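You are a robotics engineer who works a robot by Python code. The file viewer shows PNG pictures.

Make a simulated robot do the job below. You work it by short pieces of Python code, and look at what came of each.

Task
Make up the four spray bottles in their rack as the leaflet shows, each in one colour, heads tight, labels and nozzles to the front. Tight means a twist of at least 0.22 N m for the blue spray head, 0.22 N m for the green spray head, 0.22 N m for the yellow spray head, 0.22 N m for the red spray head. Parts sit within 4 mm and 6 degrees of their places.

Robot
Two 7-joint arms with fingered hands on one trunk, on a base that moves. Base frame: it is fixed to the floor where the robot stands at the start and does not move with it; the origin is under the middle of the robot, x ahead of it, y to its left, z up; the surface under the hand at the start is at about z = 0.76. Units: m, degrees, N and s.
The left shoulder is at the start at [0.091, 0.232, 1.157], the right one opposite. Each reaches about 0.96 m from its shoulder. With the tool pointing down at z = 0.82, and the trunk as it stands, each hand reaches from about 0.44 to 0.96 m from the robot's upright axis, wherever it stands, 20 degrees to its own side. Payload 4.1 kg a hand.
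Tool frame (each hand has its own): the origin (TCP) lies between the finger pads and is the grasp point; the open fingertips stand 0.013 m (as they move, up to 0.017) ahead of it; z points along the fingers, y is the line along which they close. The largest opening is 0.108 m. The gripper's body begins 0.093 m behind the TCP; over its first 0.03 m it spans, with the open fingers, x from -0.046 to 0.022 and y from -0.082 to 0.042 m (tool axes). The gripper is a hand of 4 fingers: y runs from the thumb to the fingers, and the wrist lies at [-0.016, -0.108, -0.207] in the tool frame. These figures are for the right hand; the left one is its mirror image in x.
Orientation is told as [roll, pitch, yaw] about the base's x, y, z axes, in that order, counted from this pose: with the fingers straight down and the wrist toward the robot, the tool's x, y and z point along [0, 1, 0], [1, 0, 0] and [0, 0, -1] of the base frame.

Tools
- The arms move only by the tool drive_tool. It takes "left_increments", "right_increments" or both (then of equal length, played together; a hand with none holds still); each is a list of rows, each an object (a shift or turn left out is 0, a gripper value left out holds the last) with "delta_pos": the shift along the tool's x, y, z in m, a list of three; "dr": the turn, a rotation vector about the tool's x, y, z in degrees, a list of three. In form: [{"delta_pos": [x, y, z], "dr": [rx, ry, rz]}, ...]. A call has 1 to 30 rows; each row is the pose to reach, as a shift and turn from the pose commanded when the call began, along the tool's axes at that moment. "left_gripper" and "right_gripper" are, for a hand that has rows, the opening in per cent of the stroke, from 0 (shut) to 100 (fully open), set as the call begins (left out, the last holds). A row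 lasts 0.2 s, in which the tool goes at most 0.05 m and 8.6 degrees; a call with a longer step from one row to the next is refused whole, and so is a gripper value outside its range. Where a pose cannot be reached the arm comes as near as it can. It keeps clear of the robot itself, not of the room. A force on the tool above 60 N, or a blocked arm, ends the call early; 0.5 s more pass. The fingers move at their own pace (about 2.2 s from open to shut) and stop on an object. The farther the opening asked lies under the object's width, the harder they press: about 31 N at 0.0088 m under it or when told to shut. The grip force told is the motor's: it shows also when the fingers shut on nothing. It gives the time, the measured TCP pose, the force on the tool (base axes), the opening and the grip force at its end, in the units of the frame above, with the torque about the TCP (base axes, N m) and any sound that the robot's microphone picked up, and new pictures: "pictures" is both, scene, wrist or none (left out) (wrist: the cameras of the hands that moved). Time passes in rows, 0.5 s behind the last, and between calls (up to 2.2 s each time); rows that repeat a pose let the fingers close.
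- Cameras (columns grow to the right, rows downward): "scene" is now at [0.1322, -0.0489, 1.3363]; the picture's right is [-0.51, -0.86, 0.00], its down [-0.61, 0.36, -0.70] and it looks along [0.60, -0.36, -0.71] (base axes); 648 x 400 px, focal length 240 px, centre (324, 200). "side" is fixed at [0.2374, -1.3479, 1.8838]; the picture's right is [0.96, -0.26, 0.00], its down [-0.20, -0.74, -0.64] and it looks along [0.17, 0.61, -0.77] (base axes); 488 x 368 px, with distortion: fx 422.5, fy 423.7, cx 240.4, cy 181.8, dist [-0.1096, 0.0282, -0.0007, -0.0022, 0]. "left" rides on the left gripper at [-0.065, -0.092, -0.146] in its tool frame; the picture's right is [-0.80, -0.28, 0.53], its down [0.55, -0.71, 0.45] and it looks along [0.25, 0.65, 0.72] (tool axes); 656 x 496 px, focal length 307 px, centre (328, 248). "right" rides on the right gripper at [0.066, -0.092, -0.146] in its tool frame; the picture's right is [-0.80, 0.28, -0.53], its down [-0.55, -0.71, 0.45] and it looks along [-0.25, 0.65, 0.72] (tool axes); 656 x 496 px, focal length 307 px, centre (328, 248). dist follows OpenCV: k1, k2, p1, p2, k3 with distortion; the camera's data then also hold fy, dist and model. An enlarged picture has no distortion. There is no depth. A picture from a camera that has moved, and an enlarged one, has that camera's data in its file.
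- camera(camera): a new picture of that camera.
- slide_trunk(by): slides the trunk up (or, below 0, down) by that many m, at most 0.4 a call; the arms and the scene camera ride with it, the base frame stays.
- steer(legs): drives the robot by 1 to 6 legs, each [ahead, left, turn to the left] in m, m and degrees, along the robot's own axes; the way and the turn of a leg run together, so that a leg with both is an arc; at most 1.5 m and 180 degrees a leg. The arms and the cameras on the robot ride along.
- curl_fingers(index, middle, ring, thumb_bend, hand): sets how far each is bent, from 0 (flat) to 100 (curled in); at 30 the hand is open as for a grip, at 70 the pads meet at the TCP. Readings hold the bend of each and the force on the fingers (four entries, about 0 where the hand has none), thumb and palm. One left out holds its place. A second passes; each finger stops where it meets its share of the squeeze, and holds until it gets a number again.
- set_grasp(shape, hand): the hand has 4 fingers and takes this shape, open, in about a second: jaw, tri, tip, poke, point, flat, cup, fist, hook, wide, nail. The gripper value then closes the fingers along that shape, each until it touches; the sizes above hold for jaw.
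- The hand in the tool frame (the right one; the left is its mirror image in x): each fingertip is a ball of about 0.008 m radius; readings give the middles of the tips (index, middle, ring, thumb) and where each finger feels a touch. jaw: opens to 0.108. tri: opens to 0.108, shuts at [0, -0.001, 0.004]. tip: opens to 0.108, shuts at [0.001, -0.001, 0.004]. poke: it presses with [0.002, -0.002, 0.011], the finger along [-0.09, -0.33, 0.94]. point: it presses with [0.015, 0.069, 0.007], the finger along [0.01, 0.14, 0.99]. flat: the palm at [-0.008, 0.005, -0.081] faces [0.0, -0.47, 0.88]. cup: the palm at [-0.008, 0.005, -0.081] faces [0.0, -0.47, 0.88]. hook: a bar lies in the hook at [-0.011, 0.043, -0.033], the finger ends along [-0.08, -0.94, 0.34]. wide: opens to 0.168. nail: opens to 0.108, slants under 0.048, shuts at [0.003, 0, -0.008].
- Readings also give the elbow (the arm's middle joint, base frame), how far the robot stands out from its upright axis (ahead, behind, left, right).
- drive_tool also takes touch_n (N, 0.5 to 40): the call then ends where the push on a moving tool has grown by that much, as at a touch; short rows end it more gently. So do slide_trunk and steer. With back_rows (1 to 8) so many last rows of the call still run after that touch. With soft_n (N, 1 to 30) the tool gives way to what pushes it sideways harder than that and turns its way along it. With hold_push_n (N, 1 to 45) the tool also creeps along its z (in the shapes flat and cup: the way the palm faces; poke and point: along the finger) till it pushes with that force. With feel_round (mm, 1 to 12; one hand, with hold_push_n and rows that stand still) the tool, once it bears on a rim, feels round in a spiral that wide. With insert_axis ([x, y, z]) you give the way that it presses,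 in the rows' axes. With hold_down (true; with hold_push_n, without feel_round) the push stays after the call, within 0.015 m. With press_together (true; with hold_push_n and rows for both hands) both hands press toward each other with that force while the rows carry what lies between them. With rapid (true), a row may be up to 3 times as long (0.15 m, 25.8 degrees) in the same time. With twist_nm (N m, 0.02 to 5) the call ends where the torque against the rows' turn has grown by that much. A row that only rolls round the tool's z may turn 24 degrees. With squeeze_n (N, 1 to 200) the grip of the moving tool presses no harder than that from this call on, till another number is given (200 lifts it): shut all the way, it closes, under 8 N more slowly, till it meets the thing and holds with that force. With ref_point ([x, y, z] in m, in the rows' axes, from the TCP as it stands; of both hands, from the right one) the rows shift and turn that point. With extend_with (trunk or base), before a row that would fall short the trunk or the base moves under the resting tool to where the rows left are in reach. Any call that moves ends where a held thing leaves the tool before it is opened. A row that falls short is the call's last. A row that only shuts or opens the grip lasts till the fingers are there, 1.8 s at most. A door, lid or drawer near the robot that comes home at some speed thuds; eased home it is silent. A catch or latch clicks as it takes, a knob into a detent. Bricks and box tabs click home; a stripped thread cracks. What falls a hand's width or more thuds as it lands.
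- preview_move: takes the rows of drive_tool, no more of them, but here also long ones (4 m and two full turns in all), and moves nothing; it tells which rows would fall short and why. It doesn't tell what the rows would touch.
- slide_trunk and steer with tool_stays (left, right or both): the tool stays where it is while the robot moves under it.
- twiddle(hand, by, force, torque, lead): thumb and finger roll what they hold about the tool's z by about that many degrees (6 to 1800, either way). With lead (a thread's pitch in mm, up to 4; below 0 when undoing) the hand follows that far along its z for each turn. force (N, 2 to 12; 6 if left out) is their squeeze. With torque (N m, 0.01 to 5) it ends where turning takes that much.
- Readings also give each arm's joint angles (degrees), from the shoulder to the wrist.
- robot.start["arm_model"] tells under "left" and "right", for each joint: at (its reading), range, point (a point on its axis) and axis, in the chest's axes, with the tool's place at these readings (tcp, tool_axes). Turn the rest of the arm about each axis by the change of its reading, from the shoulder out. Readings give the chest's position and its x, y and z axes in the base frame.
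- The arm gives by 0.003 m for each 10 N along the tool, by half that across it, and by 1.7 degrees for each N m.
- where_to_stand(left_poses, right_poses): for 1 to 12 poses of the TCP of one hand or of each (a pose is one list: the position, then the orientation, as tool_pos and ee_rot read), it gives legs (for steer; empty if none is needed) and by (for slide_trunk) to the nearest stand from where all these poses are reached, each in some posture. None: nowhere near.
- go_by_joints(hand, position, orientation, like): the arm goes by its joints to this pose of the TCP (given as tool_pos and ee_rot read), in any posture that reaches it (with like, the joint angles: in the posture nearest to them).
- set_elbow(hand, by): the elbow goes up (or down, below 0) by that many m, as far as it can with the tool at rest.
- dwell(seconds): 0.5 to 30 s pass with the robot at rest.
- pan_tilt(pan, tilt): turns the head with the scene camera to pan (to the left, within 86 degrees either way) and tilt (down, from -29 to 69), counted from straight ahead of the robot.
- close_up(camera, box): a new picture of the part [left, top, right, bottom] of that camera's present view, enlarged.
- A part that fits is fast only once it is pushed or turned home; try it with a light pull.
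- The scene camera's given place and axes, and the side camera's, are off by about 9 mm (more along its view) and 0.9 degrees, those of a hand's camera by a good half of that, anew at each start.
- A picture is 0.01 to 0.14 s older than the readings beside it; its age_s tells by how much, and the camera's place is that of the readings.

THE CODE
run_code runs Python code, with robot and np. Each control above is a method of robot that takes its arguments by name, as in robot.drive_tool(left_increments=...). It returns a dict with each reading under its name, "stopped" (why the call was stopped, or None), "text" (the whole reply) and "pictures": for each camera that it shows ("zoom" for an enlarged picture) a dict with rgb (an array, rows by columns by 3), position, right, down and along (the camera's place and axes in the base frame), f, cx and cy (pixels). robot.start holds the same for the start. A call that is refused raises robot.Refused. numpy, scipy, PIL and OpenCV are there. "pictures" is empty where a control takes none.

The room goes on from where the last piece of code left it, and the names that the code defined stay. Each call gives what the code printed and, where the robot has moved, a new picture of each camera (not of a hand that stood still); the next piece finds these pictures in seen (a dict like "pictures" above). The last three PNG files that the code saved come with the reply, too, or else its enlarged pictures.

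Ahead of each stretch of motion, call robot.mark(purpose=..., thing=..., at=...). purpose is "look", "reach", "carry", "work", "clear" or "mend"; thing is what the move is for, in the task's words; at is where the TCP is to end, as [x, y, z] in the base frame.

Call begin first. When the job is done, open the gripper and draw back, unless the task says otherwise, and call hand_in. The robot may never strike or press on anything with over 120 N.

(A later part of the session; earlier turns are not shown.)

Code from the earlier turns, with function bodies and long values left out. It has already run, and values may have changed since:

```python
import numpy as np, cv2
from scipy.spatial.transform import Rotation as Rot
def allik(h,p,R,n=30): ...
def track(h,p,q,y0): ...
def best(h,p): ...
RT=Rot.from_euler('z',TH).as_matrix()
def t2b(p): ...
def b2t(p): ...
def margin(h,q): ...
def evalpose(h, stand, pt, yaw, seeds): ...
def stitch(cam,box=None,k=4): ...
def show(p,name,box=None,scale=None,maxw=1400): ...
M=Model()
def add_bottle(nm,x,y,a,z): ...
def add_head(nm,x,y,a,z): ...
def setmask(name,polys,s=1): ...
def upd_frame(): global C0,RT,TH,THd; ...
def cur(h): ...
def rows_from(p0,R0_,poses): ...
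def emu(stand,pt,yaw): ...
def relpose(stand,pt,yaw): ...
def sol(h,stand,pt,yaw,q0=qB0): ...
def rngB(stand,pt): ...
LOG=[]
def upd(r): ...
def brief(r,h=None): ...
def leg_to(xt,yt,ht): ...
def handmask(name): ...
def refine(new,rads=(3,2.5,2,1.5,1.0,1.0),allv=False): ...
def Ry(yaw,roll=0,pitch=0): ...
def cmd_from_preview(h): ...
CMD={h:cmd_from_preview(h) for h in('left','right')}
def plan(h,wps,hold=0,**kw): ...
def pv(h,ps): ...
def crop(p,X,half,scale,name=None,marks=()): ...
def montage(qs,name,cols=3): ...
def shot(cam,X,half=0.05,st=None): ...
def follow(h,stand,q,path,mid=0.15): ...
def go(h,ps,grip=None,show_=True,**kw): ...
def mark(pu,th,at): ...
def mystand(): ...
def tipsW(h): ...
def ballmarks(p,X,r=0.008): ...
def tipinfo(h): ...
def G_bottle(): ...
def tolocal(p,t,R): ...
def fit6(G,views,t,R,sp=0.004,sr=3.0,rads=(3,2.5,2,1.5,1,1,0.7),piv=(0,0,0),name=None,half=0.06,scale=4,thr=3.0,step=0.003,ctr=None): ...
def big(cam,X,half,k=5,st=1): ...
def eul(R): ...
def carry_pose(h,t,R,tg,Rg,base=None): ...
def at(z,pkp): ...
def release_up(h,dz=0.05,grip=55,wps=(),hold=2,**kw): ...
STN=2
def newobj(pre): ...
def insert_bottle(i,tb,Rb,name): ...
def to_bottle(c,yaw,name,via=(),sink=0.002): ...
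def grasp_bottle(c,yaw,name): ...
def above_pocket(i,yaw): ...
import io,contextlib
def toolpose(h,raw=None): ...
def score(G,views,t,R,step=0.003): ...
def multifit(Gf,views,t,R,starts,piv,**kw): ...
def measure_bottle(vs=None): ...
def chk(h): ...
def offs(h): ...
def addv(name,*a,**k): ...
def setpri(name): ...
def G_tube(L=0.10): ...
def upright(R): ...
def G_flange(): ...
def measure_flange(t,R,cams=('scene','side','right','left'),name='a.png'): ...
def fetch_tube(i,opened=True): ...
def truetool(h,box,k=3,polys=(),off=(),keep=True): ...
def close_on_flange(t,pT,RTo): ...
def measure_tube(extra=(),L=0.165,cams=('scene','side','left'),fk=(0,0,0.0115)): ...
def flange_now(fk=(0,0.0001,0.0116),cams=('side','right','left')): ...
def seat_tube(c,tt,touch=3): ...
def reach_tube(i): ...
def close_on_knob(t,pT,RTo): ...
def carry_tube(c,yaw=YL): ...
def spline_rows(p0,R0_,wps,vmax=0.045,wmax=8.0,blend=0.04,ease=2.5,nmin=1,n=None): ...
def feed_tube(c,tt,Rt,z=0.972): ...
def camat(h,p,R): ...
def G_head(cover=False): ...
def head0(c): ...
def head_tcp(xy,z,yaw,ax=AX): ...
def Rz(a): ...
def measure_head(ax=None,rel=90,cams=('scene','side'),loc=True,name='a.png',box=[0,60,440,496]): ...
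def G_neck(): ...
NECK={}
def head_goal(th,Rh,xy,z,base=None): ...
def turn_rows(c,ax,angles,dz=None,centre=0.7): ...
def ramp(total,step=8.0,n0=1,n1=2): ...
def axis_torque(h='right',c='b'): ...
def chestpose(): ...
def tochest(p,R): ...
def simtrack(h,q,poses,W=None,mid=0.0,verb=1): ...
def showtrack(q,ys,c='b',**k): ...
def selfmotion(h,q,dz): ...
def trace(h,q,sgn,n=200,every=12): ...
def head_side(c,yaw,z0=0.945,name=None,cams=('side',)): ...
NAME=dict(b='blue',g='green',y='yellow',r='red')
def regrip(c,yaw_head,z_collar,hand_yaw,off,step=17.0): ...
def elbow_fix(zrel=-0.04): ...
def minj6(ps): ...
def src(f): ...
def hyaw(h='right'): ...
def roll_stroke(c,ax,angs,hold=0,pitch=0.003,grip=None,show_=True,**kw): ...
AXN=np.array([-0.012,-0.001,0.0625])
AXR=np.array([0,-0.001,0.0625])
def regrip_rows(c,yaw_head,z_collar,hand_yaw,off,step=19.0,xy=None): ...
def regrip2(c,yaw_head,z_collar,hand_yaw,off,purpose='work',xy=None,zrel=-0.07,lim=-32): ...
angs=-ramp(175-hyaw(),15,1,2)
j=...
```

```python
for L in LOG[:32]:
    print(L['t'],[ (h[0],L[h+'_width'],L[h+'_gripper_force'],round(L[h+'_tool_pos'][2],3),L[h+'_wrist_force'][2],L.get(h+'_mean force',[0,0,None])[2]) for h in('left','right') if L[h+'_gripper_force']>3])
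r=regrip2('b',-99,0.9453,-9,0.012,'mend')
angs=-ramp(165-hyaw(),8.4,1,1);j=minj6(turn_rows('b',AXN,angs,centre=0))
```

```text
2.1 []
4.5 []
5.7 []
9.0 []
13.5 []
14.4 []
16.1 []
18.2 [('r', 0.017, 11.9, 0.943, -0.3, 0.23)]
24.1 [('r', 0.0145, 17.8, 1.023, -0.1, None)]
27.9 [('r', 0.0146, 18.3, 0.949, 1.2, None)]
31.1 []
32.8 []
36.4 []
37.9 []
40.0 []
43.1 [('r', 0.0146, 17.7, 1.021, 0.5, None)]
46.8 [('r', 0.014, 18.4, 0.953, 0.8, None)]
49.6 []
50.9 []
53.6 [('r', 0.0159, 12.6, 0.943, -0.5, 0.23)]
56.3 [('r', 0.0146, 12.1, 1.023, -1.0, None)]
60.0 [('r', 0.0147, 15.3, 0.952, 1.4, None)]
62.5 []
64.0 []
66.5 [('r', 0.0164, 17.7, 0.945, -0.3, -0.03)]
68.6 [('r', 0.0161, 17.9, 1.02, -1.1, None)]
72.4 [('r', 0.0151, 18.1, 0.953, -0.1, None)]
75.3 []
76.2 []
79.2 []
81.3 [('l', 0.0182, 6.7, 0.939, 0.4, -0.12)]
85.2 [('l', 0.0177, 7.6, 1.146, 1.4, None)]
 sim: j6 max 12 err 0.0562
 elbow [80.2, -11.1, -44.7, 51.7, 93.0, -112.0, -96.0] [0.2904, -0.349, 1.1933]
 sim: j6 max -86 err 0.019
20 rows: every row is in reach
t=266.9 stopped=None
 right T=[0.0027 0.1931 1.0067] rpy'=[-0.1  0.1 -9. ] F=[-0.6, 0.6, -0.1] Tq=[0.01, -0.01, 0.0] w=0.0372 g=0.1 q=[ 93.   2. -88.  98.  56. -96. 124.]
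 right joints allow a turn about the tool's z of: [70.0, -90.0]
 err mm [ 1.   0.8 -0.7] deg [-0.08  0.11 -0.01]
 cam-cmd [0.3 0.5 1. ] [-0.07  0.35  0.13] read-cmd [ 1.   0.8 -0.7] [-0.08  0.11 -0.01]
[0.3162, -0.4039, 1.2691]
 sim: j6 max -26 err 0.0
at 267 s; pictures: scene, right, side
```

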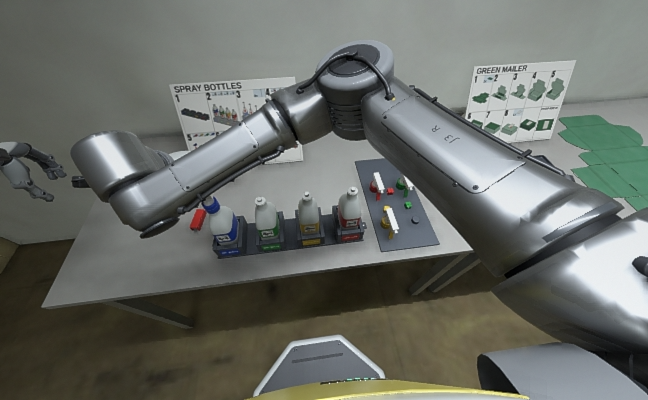

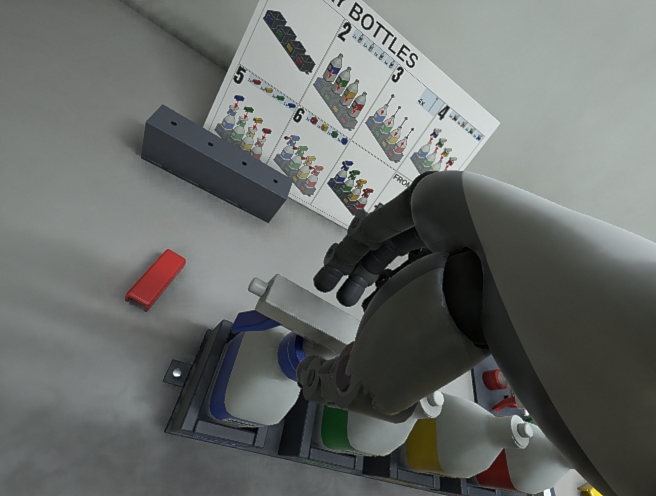

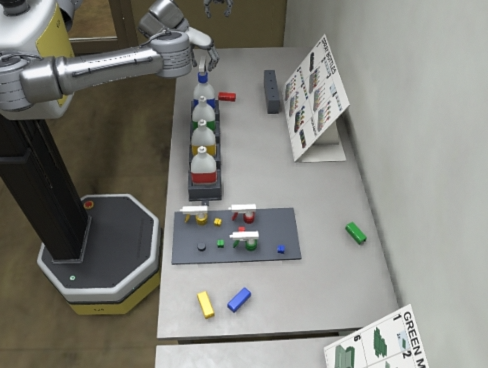

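```python
print({k:round(M['B_'+k],4) for k in('zM','rO','hl','hw','lw','lz0','lz1','bz0','bz1')})
def bottle_pose(c,name=None,cams=('scene','side'),dzs=(0,2,4)):
    z0=0.9555-M['B_zM'];X=np.array([NECK[c][0],NECK[c][1],z0]);zc=(M['B_bz0']+M['B_bz1'])/2
    vs=[shot(cam,X+[0,0,zc+0.01],0.06,STN) for cam in cams]
    def Gf():
        G=Model();fr=G.frame(0,0,0,0);g=lambda n:M['B_'+n];BL,BW,lw=g('hl'),g('hw'),g('lw')
        for z_ in(g('lz0'),g('lz1')):G.seg('o.lab',fr,[-BL,-lw,z_],[-BL,lw,z_],(-1,0,0))
        for sy in(-1,1):
            G.seg('o.lab',fr,[-BL,sy*lw,g('lz0')],[-BL,sy*lw,g('lz1')],(-1,0,0))
            G.seg('o.band',fr,[-0.027,sy*BW,g('bz1')],[0.027,sy*BW,g('bz1')],(0,sy,0))
        for z_ in(g('bz0'),g('bz1')):G.seg('o.band',fr,[-BL,-0.014,z_],[-BL,0.014,z_],(-1,0,0))
        return G
    with contextlib.redirect_stdout(io.StringIO()):
        t,R=multifit(Gf,vs,X,RT.copy(),[(0,0,dz,0,0,0) for dz in dzs],piv=(0,0,zc),sp=(0.001,0.001,0.003),sr=(0.7,0.7,2),rads=(2,1.5,1,0.7),name=name,half=0.06,scale=4,ctr=(0,0,zc))
    print('bottle',c,'band centre',b2t(t+R@[0,0,zc]),'dz %.1f'%((t[2]-z0)*1e3),eul(R));return t,R
bottle_pose('b','b.png')
mark('mend','blue spray head',cur('right')[0])
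elbow_fix(-0.075)
angs=-ramp(78-hyaw(),8.4,1,1);n=len(angs)
dz=-angs/360*0.003+np.clip((np.arange(n)-(n-5))/4,0,1)*0.0035
ps=[CMD['right']]*2+turn_rows('b',AXN,angs,dz=dz,centre=1.0);minj6(ps)
r=go('right',ps,grip=0,squeeze_n=16);tipinfo('right')
t,R=head_side('b',-15,0.948,'c.png',cams=('side','scene'));bottle_pose('b','a.png')
```

```text
{'zM': np.float64(0.1878), 'rO': np.float64(0.0135), 'hl': np.float64(0.0405), 'hw': np.float64(0.0285), 'lw': np.float64(0.0151), 'lz0': np.float64(0.0722), 'lz1': np.float64(0.1026), 'bz0': np.float64(0.0643), 'bz1': np.float64(0.1119)}
bottle b band centre [0.0009 0.1804 0.8553] dz -0.4 [ 0.23 -0.02  0.73]
 elbow [80.9, -0.9, -77.4, 95.6, 43.1, -107.0, 114.2] [0.3027, -0.4099, 1.1914]
 sim: j6 max -48 err 0.0
t=272.1 stopped=None
 right T=[-0.0104  0.1849  1.012 ] rpy'=[-0.1  0.  78.1] F=[0.7, 1.0, -0.9] Tq=[0.03, 0.03, -0.05] w=0.0106 g=16.4 q=[ 86.  20. -83. 106.  64. -48.  33.]
 right_touch: [[0.0101, 0.0073, 0.0041], [-0.0089, 0.0063, 0.0041], [-0.0277, 0.0072, 0.0006], [0.0, -0.0112, 0.0031]]
 right joints allow a turn about the tool's z of: [150.0, -120.0]
 err mm [1.3 1.  0.4] deg [-0.02 -0.1   0.09]
 tips [[0.0107, 0.0111, 0.0047], [-0.0086, 0.0122, 0.0047], [-0.0271, 0.0133, -0.0002], [-0.0001, -0.0171, 0.0025]] ff [10.8, 3.9, 2.2, 0.0, 17.0, 0.1] bend [67.0, 67.0, 67.0, 64.0]
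head b [0.0031 0.1804 0.9484] [  0.23   0.44 -11.84]
bottle b band centre [0.0017 0.1809 0.8581] dz 2.3 [0.38 0.85 1.77]
at 272 s; pictures: scene, right, side, b.png, c.png, a.png
```

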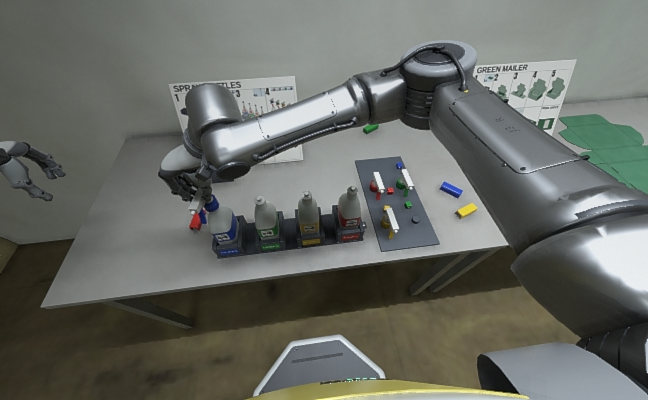

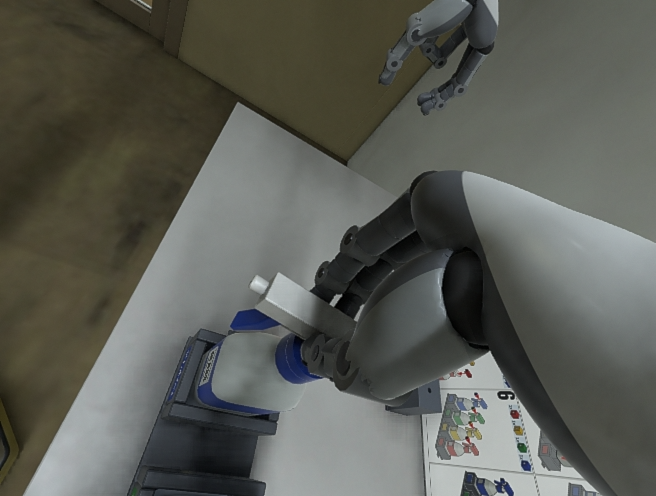

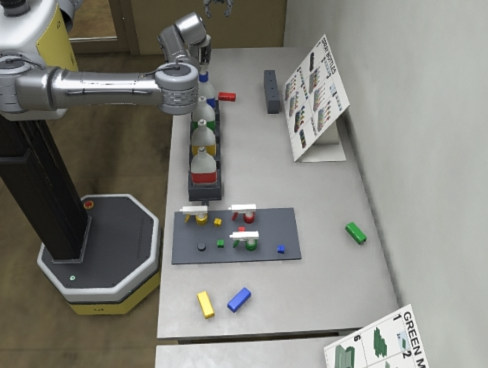

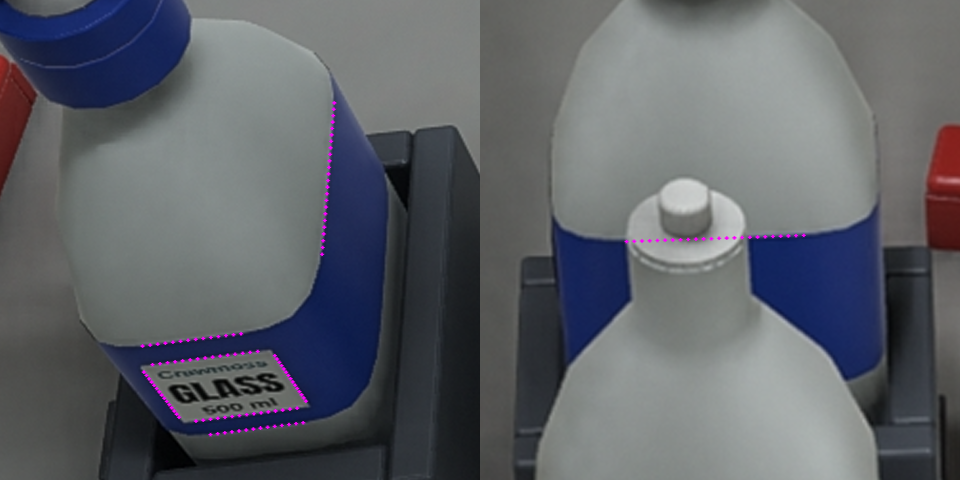

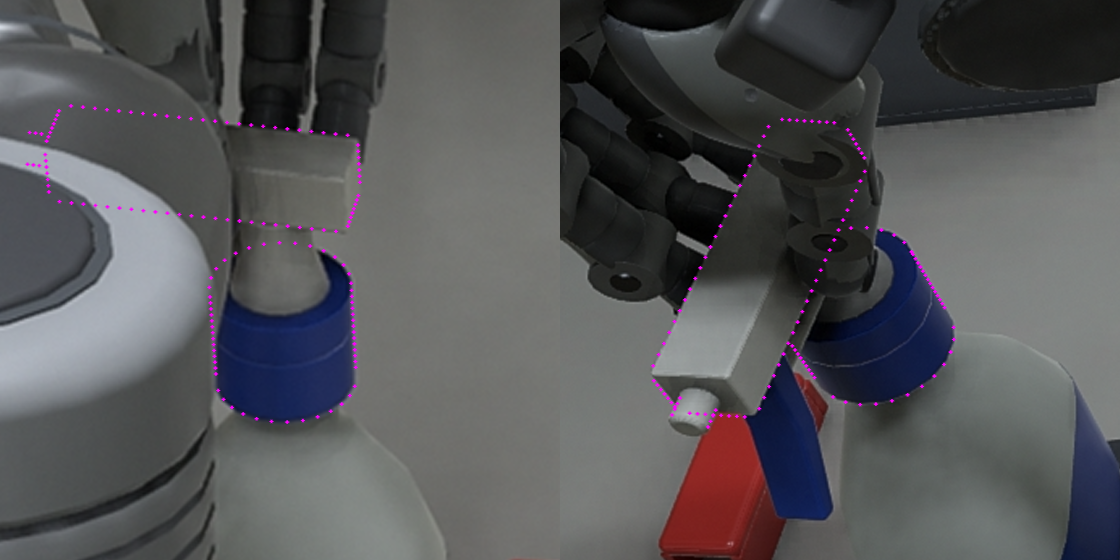

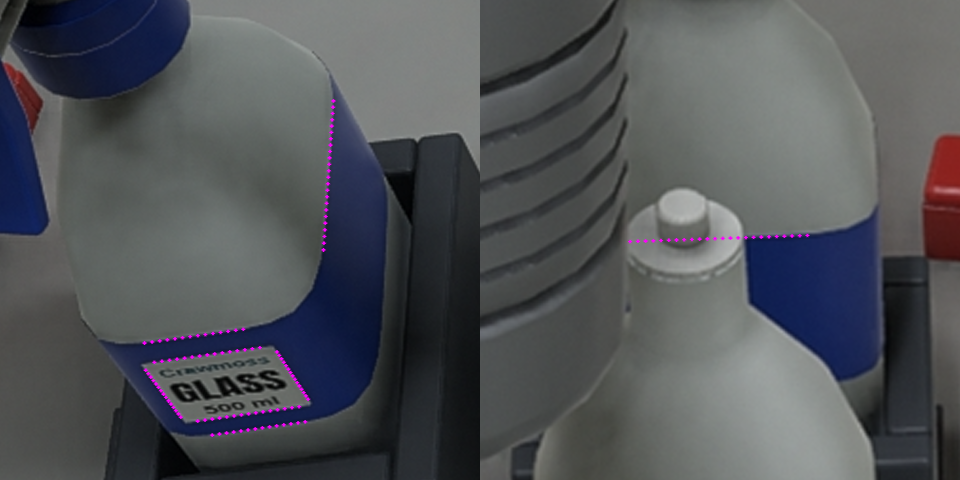

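```python
for hy in(112,148,166,184):
    angs=-ramp(hy-hyaw(),8.4,1,1)
    ps=turn_rows('b',AXN,angs,dz=-angs/360*0.003,centre=0.0)
    mark('mend','blue spray head',ps[-1][0])
    r=go('right',ps)
    t,R=head_side('b',hy-91,0.949,'c.png',cams=('side','scene'));tb,Rb=bottle_pose('b','a.png')
    if tb[2]-(0.9555-M['B_zM'])<0.0008:break
```

```text
t=273.8 stopped=None
 right T=[-0.0123  0.1772  1.0116] rpy'=[  0.2  -0.2 112. ] F=[0.1, 0.0, -1.0] Tq=[-0.02, 0.02, -0.03] w=0.0106 g=16.2 q=[ 87.  17. -77.  93. 102. -51. -26.]
 right_touch: [[0.0101, 0.0065, 0.0054], [-0.0094, 0.0072, 0.0039], [-0.027, 0.0068, 0.0013], [-0.0001, -0.0104, 0.0021]]
 right joints allow a turn about the tool's z of: [180.0, -100.0]
 err mm [-0.7  0.3 -0.3] deg [ 0.11  0.26 -0.01]
head b [0.0024 0.1816 0.9484] [ 0.2   0.55 21.99]
bottle b band centre [0.0014 0.1813 0.8571] dz 1.4 [-0.14  0.86  1.62]
t=275.7 stopped=None
 right T=[-0.0066  0.1716  1.0121] rpy'=[  0.1  -0.2 148.2] F=[0.3, 0.5, 0.3] Tq=[-0.04, 0.02, -0.04] w=0.0106 g=16.0 q=[ 86.   7. -68.  72. 117. -80. -71.]
 right_touch: [[0.0092, 0.0071, 0.0048], [-0.0097, 0.0068, 0.005], [-0.0265, 0.0069, 0.0003], [0.0003, -0.0112, 0.0019]]
 right joints allow a turn about the tool's z of: [220.0, -70.0]
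 err mm [ 0.7  0.8 -0.1] deg [0.02 0.22 0.19]
head b [0.0027 0.1824 0.9487] [ 0.05  0.21 58.65]
bottle b band centre [0.0019 0.182  0.8568] dz 1.1 [-0.23  0.84  1.53]
t=277.0 stopped=None
 right T=[-0.0045  0.1685  1.0119] rpy'=[ -0.1   0.  165.9] F=[0.3, 0.0, -0.8] Tq=[0.02, 0.04, -0.03] w=0.0105 g=16.0 q=[ 88.   1. -66.  61. 117. -93. -89.]
 right_touch: [[0.0101, 0.007, 0.0053], [-0.0083, 0.0073, 0.004], [-0.027, 0.007, -0.0004], [0.0001, -0.01, 0.0028]]
 right joints allow a turn about the tool's z of: [240.0, -50.0]
 err mm [-0.5 -0.6 -0.4] deg [ 0.1  -0.03 -0.11]
head b [0.0019 0.1825 0.9479] [ 0.23  0.61 76.49]
bottle b band centre [0.0012 0.1816 0.857 ] dz 1.2 [-0.41  0.58  1.4 ]
t=278.4 stopped=None
 right T=[-0.0005  0.1702  1.0119] rpy'=[  -0.2   -0.4 -176.1] F=[0.4, 0.6, 0.3] Tq=[0.05, 0.01, -0.02] w=0.0105 g=15.8 q=[  95.   -6.  -72.   47.  122. -102. -110.]
 right_touch: [[0.01, 0.0055, 0.0047], [-0.0087, 0.0068, 0.004], [-0.0277, 0.0067, -0.0006], [-0.0005, -0.0109, 0.003]]
 right joints allow a turn about the tool's z of: [90.0, -20.0]
 err mm [-0.2  1.8 -0.6] deg [ 0.17  0.41 -0.11]
head b [0.0021 0.1848 0.9489] [ 0.23  0.17 94.58]
bottle b band centre [0.0012 0.1828 0.8564] dz 0.6 [-0.9   0.54  0.14]
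at 278 s; pictures: scene, right, side, c.png, a.png
```

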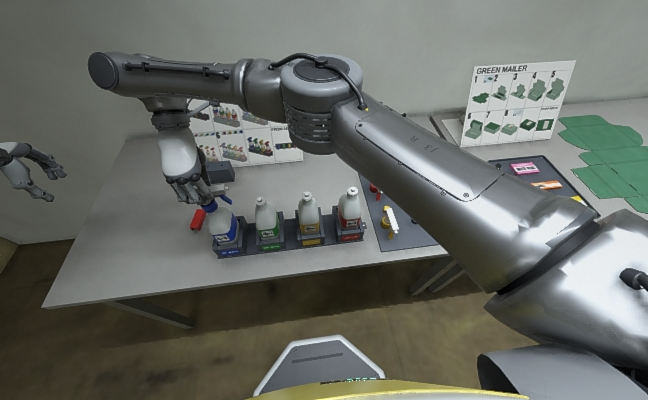

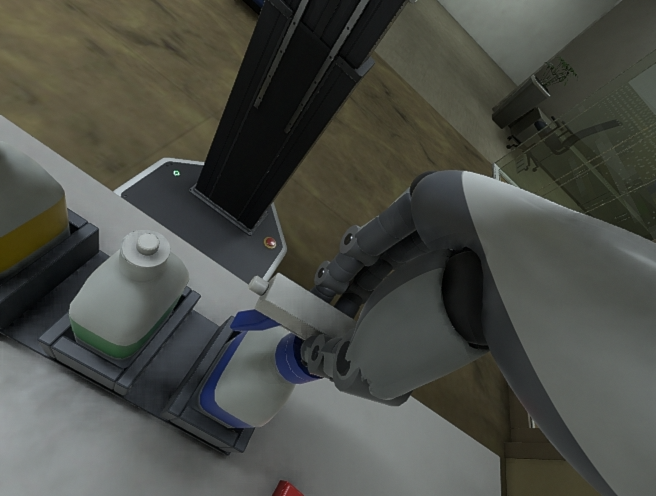

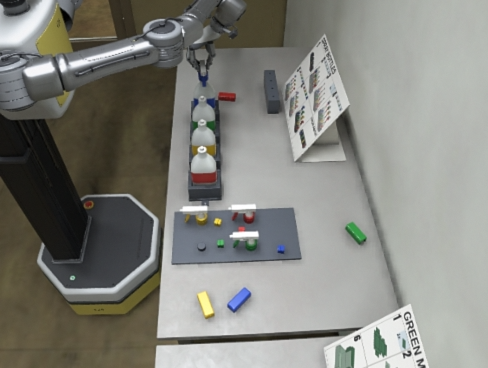

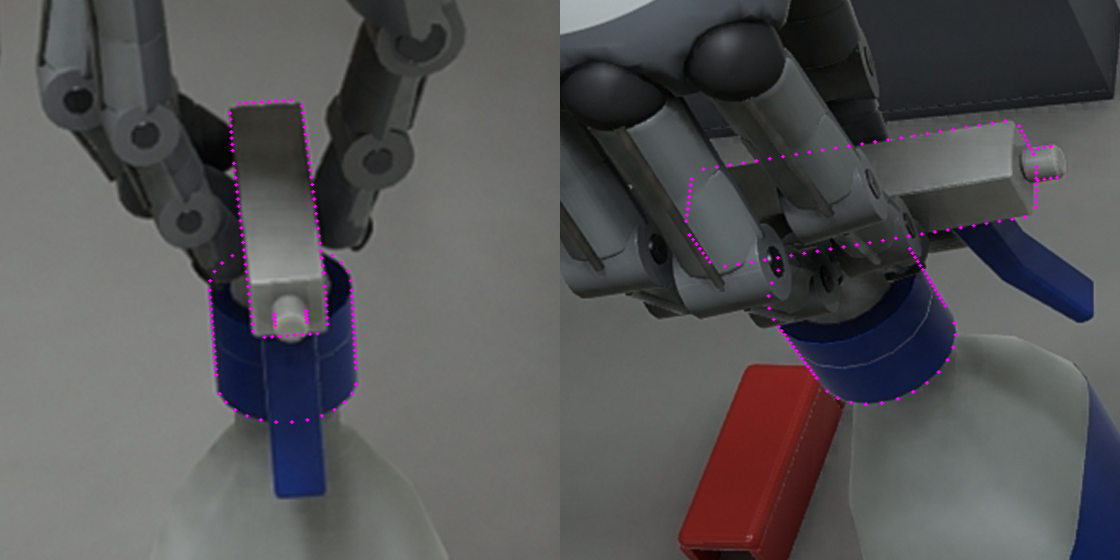

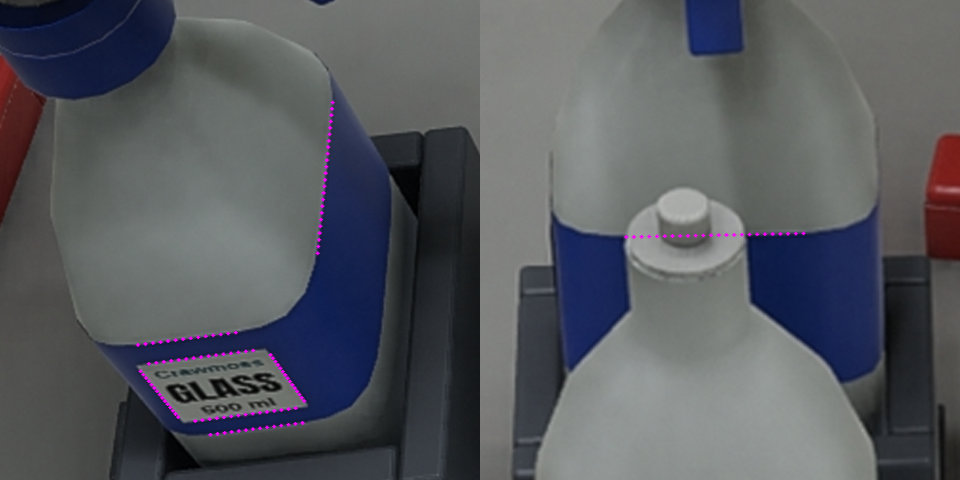

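```python
th,Rh=head_side('b',94.5,0.949,None,cams=('side','scene'))
Rh=upright(Rh);y_h=eul(Rh)[2]
w1=carry_pose('right',th,Rh,[NECK['b'][0],NECK['b'][1],0.956],Rz(y_h))
ps=plan('right',[w1],nmin=4)
mark('mend','blue spray head',w1[0])
r=go('right',ps)
th,Rh=head_side('b',94.5,0.956,'c.png',cams=('side','scene'));tb,Rb=bottle_pose('b','a.png',dzs=(0,2,4,7,9))
```

```text
head b [0.0021 0.1848 0.9488] [ 0.2   0.21 94.61]
t=279.7 stopped=None
 right T=[-0.0013  0.1635  1.0194] rpy'=[   0.    -0.2 -175.8] F=[0.3, 0.1, 0.2] Tq=[-0.02, -0.03, 0.02] w=0.0102 g=15.9 q=[  97.   -4.  -76.   50.  127. -100. -111.]
 right_touch: [[0.0101, 0.0063, 0.005], [-0.01, 0.0073, 0.0038], [-0.0283, 0.0072, -0.0004], [-0.0005, -0.0106, 0.0033]]
 right joints allow a turn about the tool's z of: [100.0, -70.0]
 err mm [ 1.3 -0.6 -0.3] deg [-0.01  0.2   0.19]
head b [0.0009 0.1789 0.956 ] [-0.1   0.08 95.06]
bottle b band centre [0.0003 0.1807 0.8552] dz -0.5 [ 0.19 -0.01  0.01]
at 280 s; pictures: scene, right, side, c.png, a.png
```

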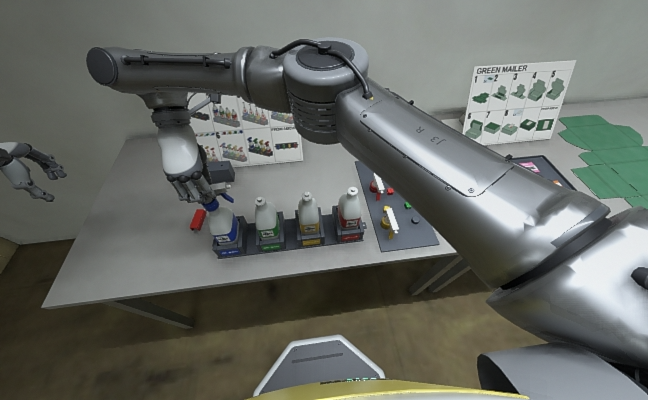

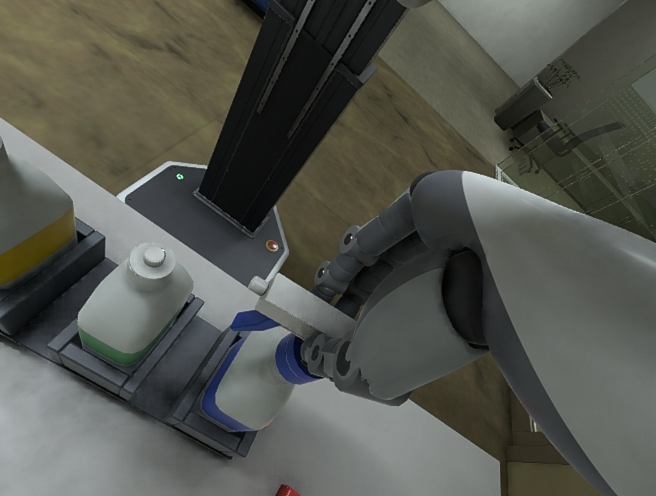

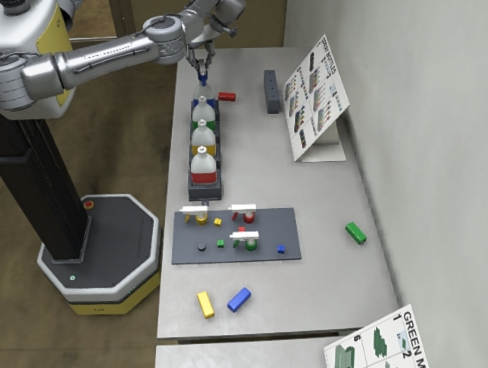

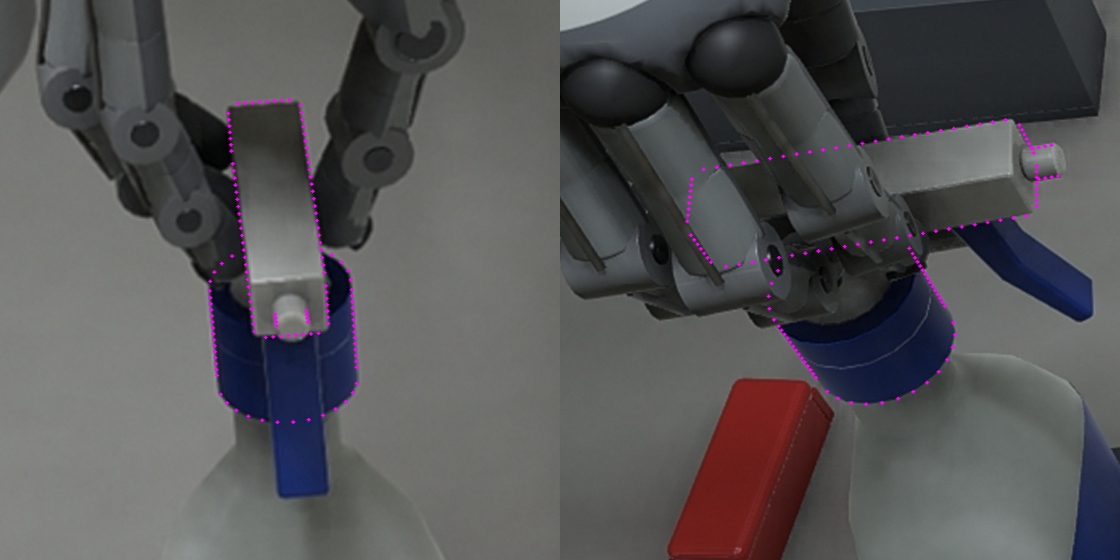

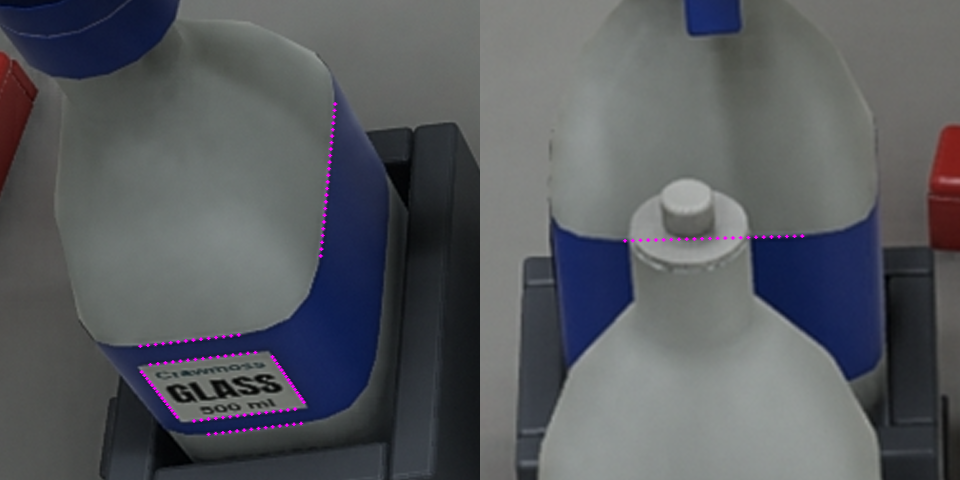

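```python
def tool_est(h='right'):
    a,Ra=toolpose(h);b,Rb=cur(h);c,Rc=CMD[h];return 0.5*a+0.3*b+0.2*c,Rot.from_matrix(np.array([Ra,Ra,Rb,Rc])).mean().as_matrix()
pe,Re=tool_est();AX=Re.T@(th-pe);print(AX)
mark('mend','blue spray head',cur('right')[0])
elbow_fix(-0.075)
angs=ramp(95.0-25.0,8.4,1,2)
ps=turn_rows('b',AX,angs,dz=-angs/angs[-1]*0.002,centre=1.0);minj6(ps)
mark('mend','blue spray head',ps[-1][0])
r=go('right',ps);chk('right')
th,Rh=head_side('b',25,0.954,'c.png',cams=('side','scene'));tb,Rb=bottle_pose('b','a.png')
```

```text
[-0.0149 -0.0037  0.0641]
 elbow [83.4, -8.7, -49.3, 52.8, 99.2, -115.0, -102.5] [0.2985, -0.3593, 1.2084]
 sim: j6 max -82 err 0.0
t=283.4 stopped=None
 right T=[-0.0164  0.1792  1.0186] rpy'=[  0.3   0.  114.2] F=[1.7, 0.5, 0.3] Tq=[0.0, -0.03, 0.03] w=0.01 g=16.5 q=[ 79.  14. -66.  93.  95. -63. -26.]
 right_touch: [[0.0078, 0.0072, 0.0051], [-0.0098, 0.0069, 0.0039], [-0.0261, 0.0063, 0.0002], [0.0002, -0.0114, 0.0039]]
 right joints allow a turn about the tool's z of: [180.0, -100.0]
 err mm [-1.2  1.4  1.2] deg [-0.13  0.28  0.19]
 cam-cmd [ 0.  -1.4  1.4] [-0.23  0.29  0.17] read-cmd [-1.2  1.4  1.2] [-0.13  0.28  0.19]
head b [-0.0002  0.1817  0.9547] [-0.86 -0.3  23.1 ]
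bottle b band centre [-0.      0.181   0.8555] dz -0.2 [ 0.09 -0.   -0.73]
at 283 s; pictures: scene, right, side, c.png, a.png
```

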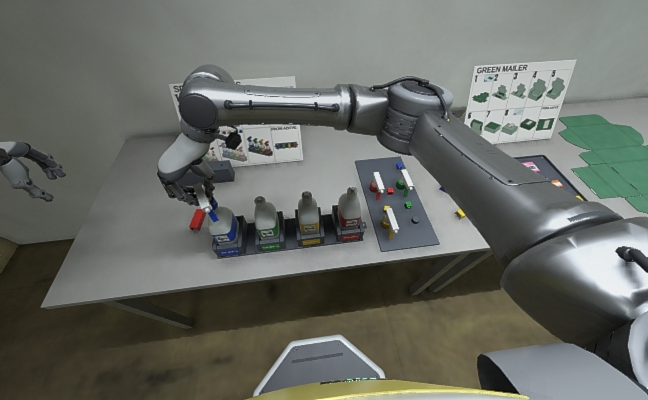

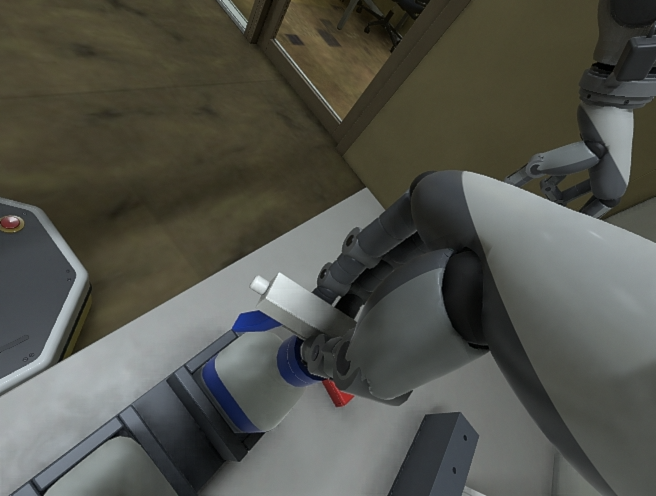

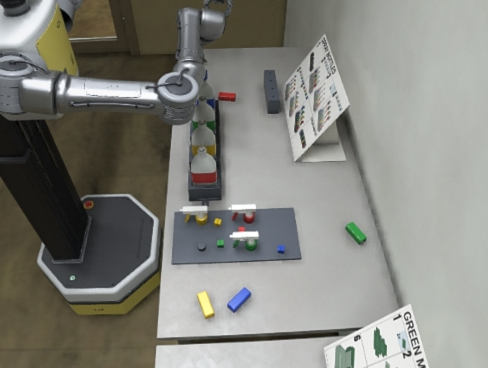

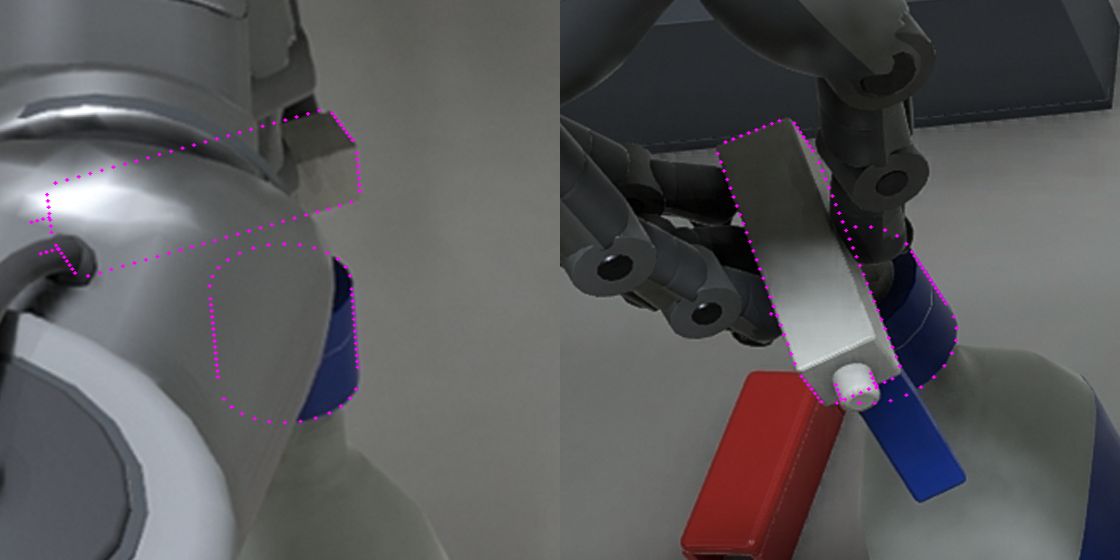

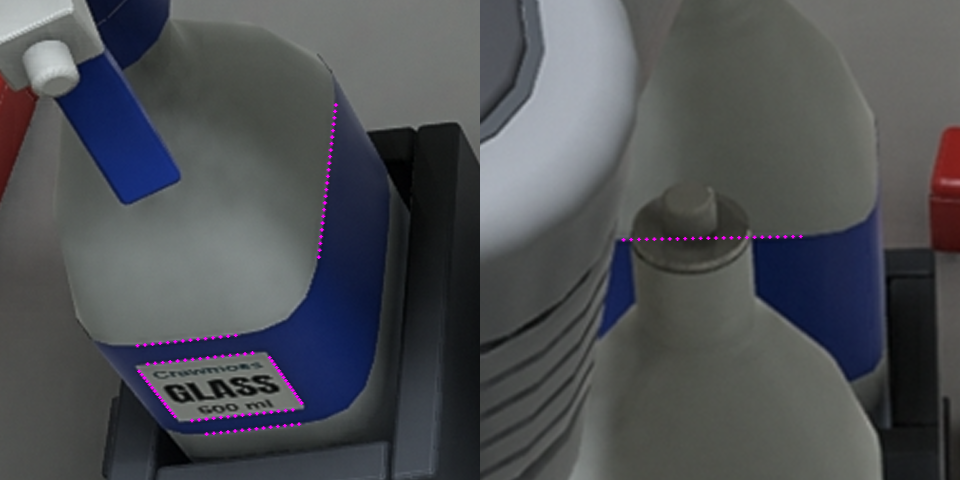

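```python
def lower_rows(th,Rh,c,yaw0,z_to=0.9440,z_slow=0.9490,xy=None,lat=0.7):
    xy=NECK[c] if xy is None else xy;xy=th[:2]+(np.array(xy[:2])-th[:2])*lat
    z=th[2];n=max(2,int(np.ceil((z-z_slow)/0.004)));zs=list(z+(z_slow-z)*np.sin(np.pi/2*np.arange(1,n+1)/n)**1.3)+list(np.arange(z_slow-0.0006,z_to,-0.0006))
    out=[];Rg=Rz(yaw0);rv=Rot.from_matrix(Rg@Rh.T).as_rotvec()
    for k,zz in enumerate(zs):
        u=min(1,(k+1)/max(1,n//2));p_=th[:2]+(xy-th[:2])*u
        out.append(carry_pose('right',th,Rh,[p_[0],p_[1],zz],Rot.from_rotvec(rv*u).as_matrix()@Rh))
    return out
ps=lower_rows(th,upright(Rh),'b',25.0);print(len(ps))
mark('mend','blue spray head',ps[-1][0])
r=go('right',ps,touch_n=4);chk('right')
th,Rh=head_side('b',25,0.947,'c.png',cams=('side','scene'));tb,Rb=bottle_pose('b','a.png')
```

```text
10
t=285.9 stopped=stopped in row 10 (right hand): the force on the tool changed by as much as was asked; the commanded pose now lies on the row's line, as far along as the tool got
 right T=[-0.0151  0.1765  1.0091] rpy'=[  0.    0.3 116.1] F=[-0.6, -0.1, 0.9] Tq=[0.0, 0.03, -0.02] w=0.0101 g=15.9 q=[ 79.  14. -66.  92.  95. -64. -29.]
 right_touch: [[0.0082, 0.0074, 0.0046], [-0.01, 0.0055, 0.0038], [-0.0282, 0.0053, -0.0001], [0.0003, -0.0104, 0.0025]]
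 right joints allow a turn about the tool's z of: [180.0, -100.0]
 stopped in row 10 (right hand): the force on the tool changed by as much as was asked; the commanded pose now lies on the row's line, as far along as the tool got
 err mm [-0.1  0.1  2.2] deg [-0.27 -0.13  0.19]
 cam-cmd [-0.4 -0.2  0.7] [-0.31 -0.19  0.2 ] read-cmd [-0.1  0.1 -0.6] [-0.28 -0.13  0.2 ]
head b [0.0007 0.1818 0.9468] [-0.58 -0.42 25.89]
bottle b band centre [0.0009 0.1809 0.8559] dz 0.1 [-0.36 -0.12 -0.06]
at 286 s; pictures: scene, right, side, c.png, a.png
```

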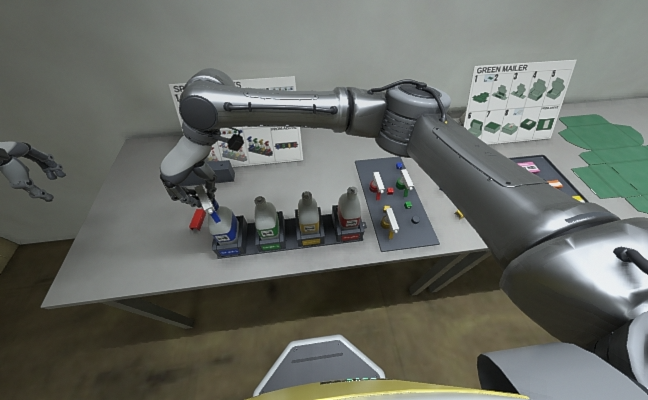

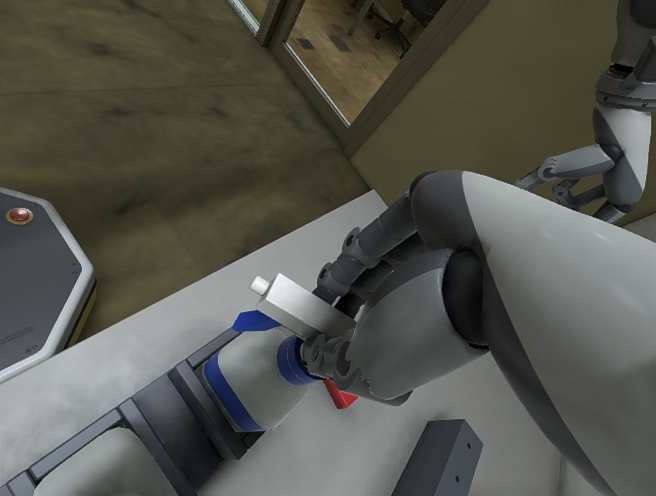

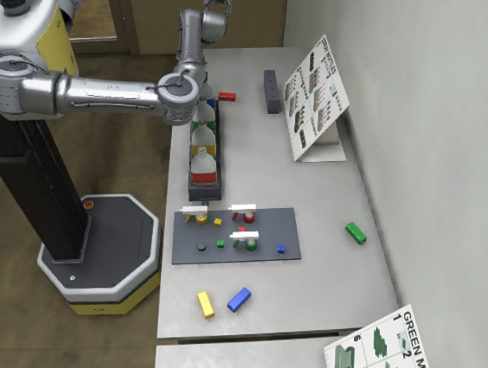

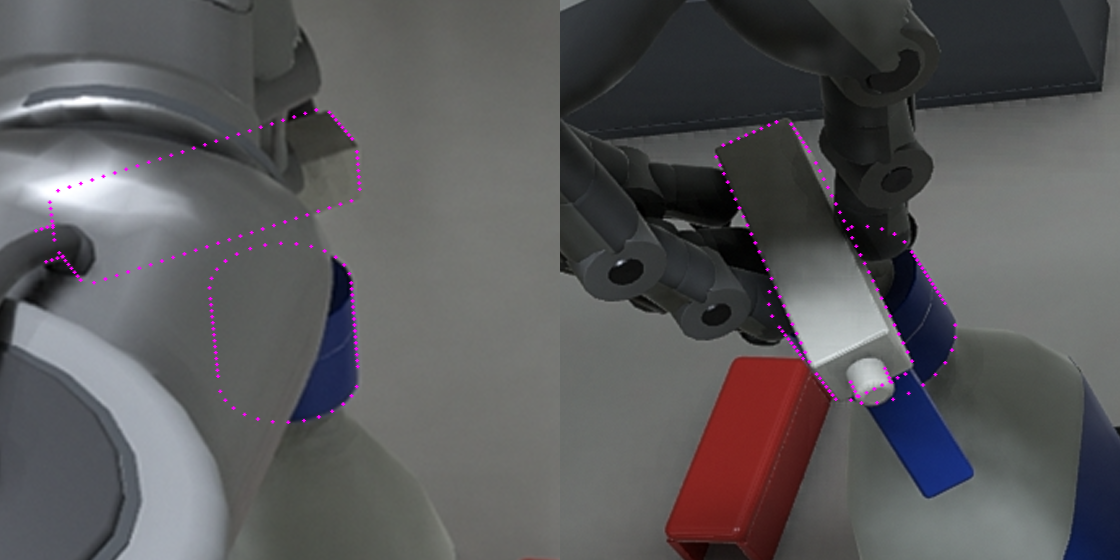

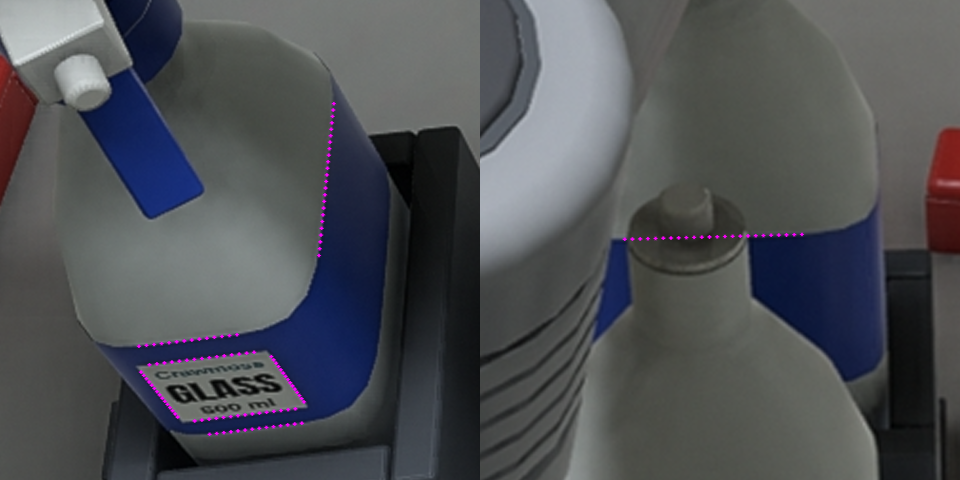

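```python
def screw_stroke(c,ax,to,hold=0,grip=None,push=3,twist=0.13,fast=False,n1=1,purpose='work',**kw):
    tot=hyaw()-to
    if fast:
        angs=ramp(tot,15,1,2);mark(purpose,NAME[c]+' spray head',CMD['right'][0]-[0,0,tot/360*0.003])
        minj6(turn_rows(c,ax,angs,centre=0))
        r=roll_stroke(c,[0,0,0],angs,hold=hold,grip=grip,twist_nm=twist,**kw)
    else:
        angs=ramp(tot,8.4,1,n1);ps=[CMD['right']]*hold+turn_rows(c,ax,angs,dz=None if push else -angs/360*0.003,centre=0.8);minj6(ps)
        mark(purpose,NAME[c]+' spray head',ps[-1][0])
        if push:kw['hold_push_n']=push
        r=go('right',ps,grip=grip,twist_nm=twist,**kw)
    print(' torque',round(axis_torque('right',c),3));return r
r=screw_stroke('b',AX,-30,purpose='mend')
th,Rh=head_side('b',-30-91,0.9456,'c.png',cams=('side','scene'))
```

```text
sim: j6 max -57 err 0.0
t=290.2 stopped=None
 right T=[0.0105 0.1911 1.0083] rpy'=[  0.    0.1 -30.1] F=[-0.4, 0.6, 1.5] Tq=[0.0, -0.02, 0.03] w=0.0109 g=16.2 q=[  81.   -7.  -74.   86.   47. -117.  129.]
 right_touch: [[0.008, 0.0059, 0.0058], [-0.0087, 0.0063, 0.0039], [-0.0274, 0.0064, 0.0007], [0.0001, -0.0126, 0.0025]]
 right joints allow a turn about the tool's z of: [50.0, -200.0]
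 err mm [ 0.1 -0.3 -1.4] deg [ 0.06  0.09 -0.11]
 torque 0.02
head b [0.0008 0.1806 0.9454] [  -0.49   -0.01 -119.43]
at 290 s; pictures: scene, right, side, c.png
```

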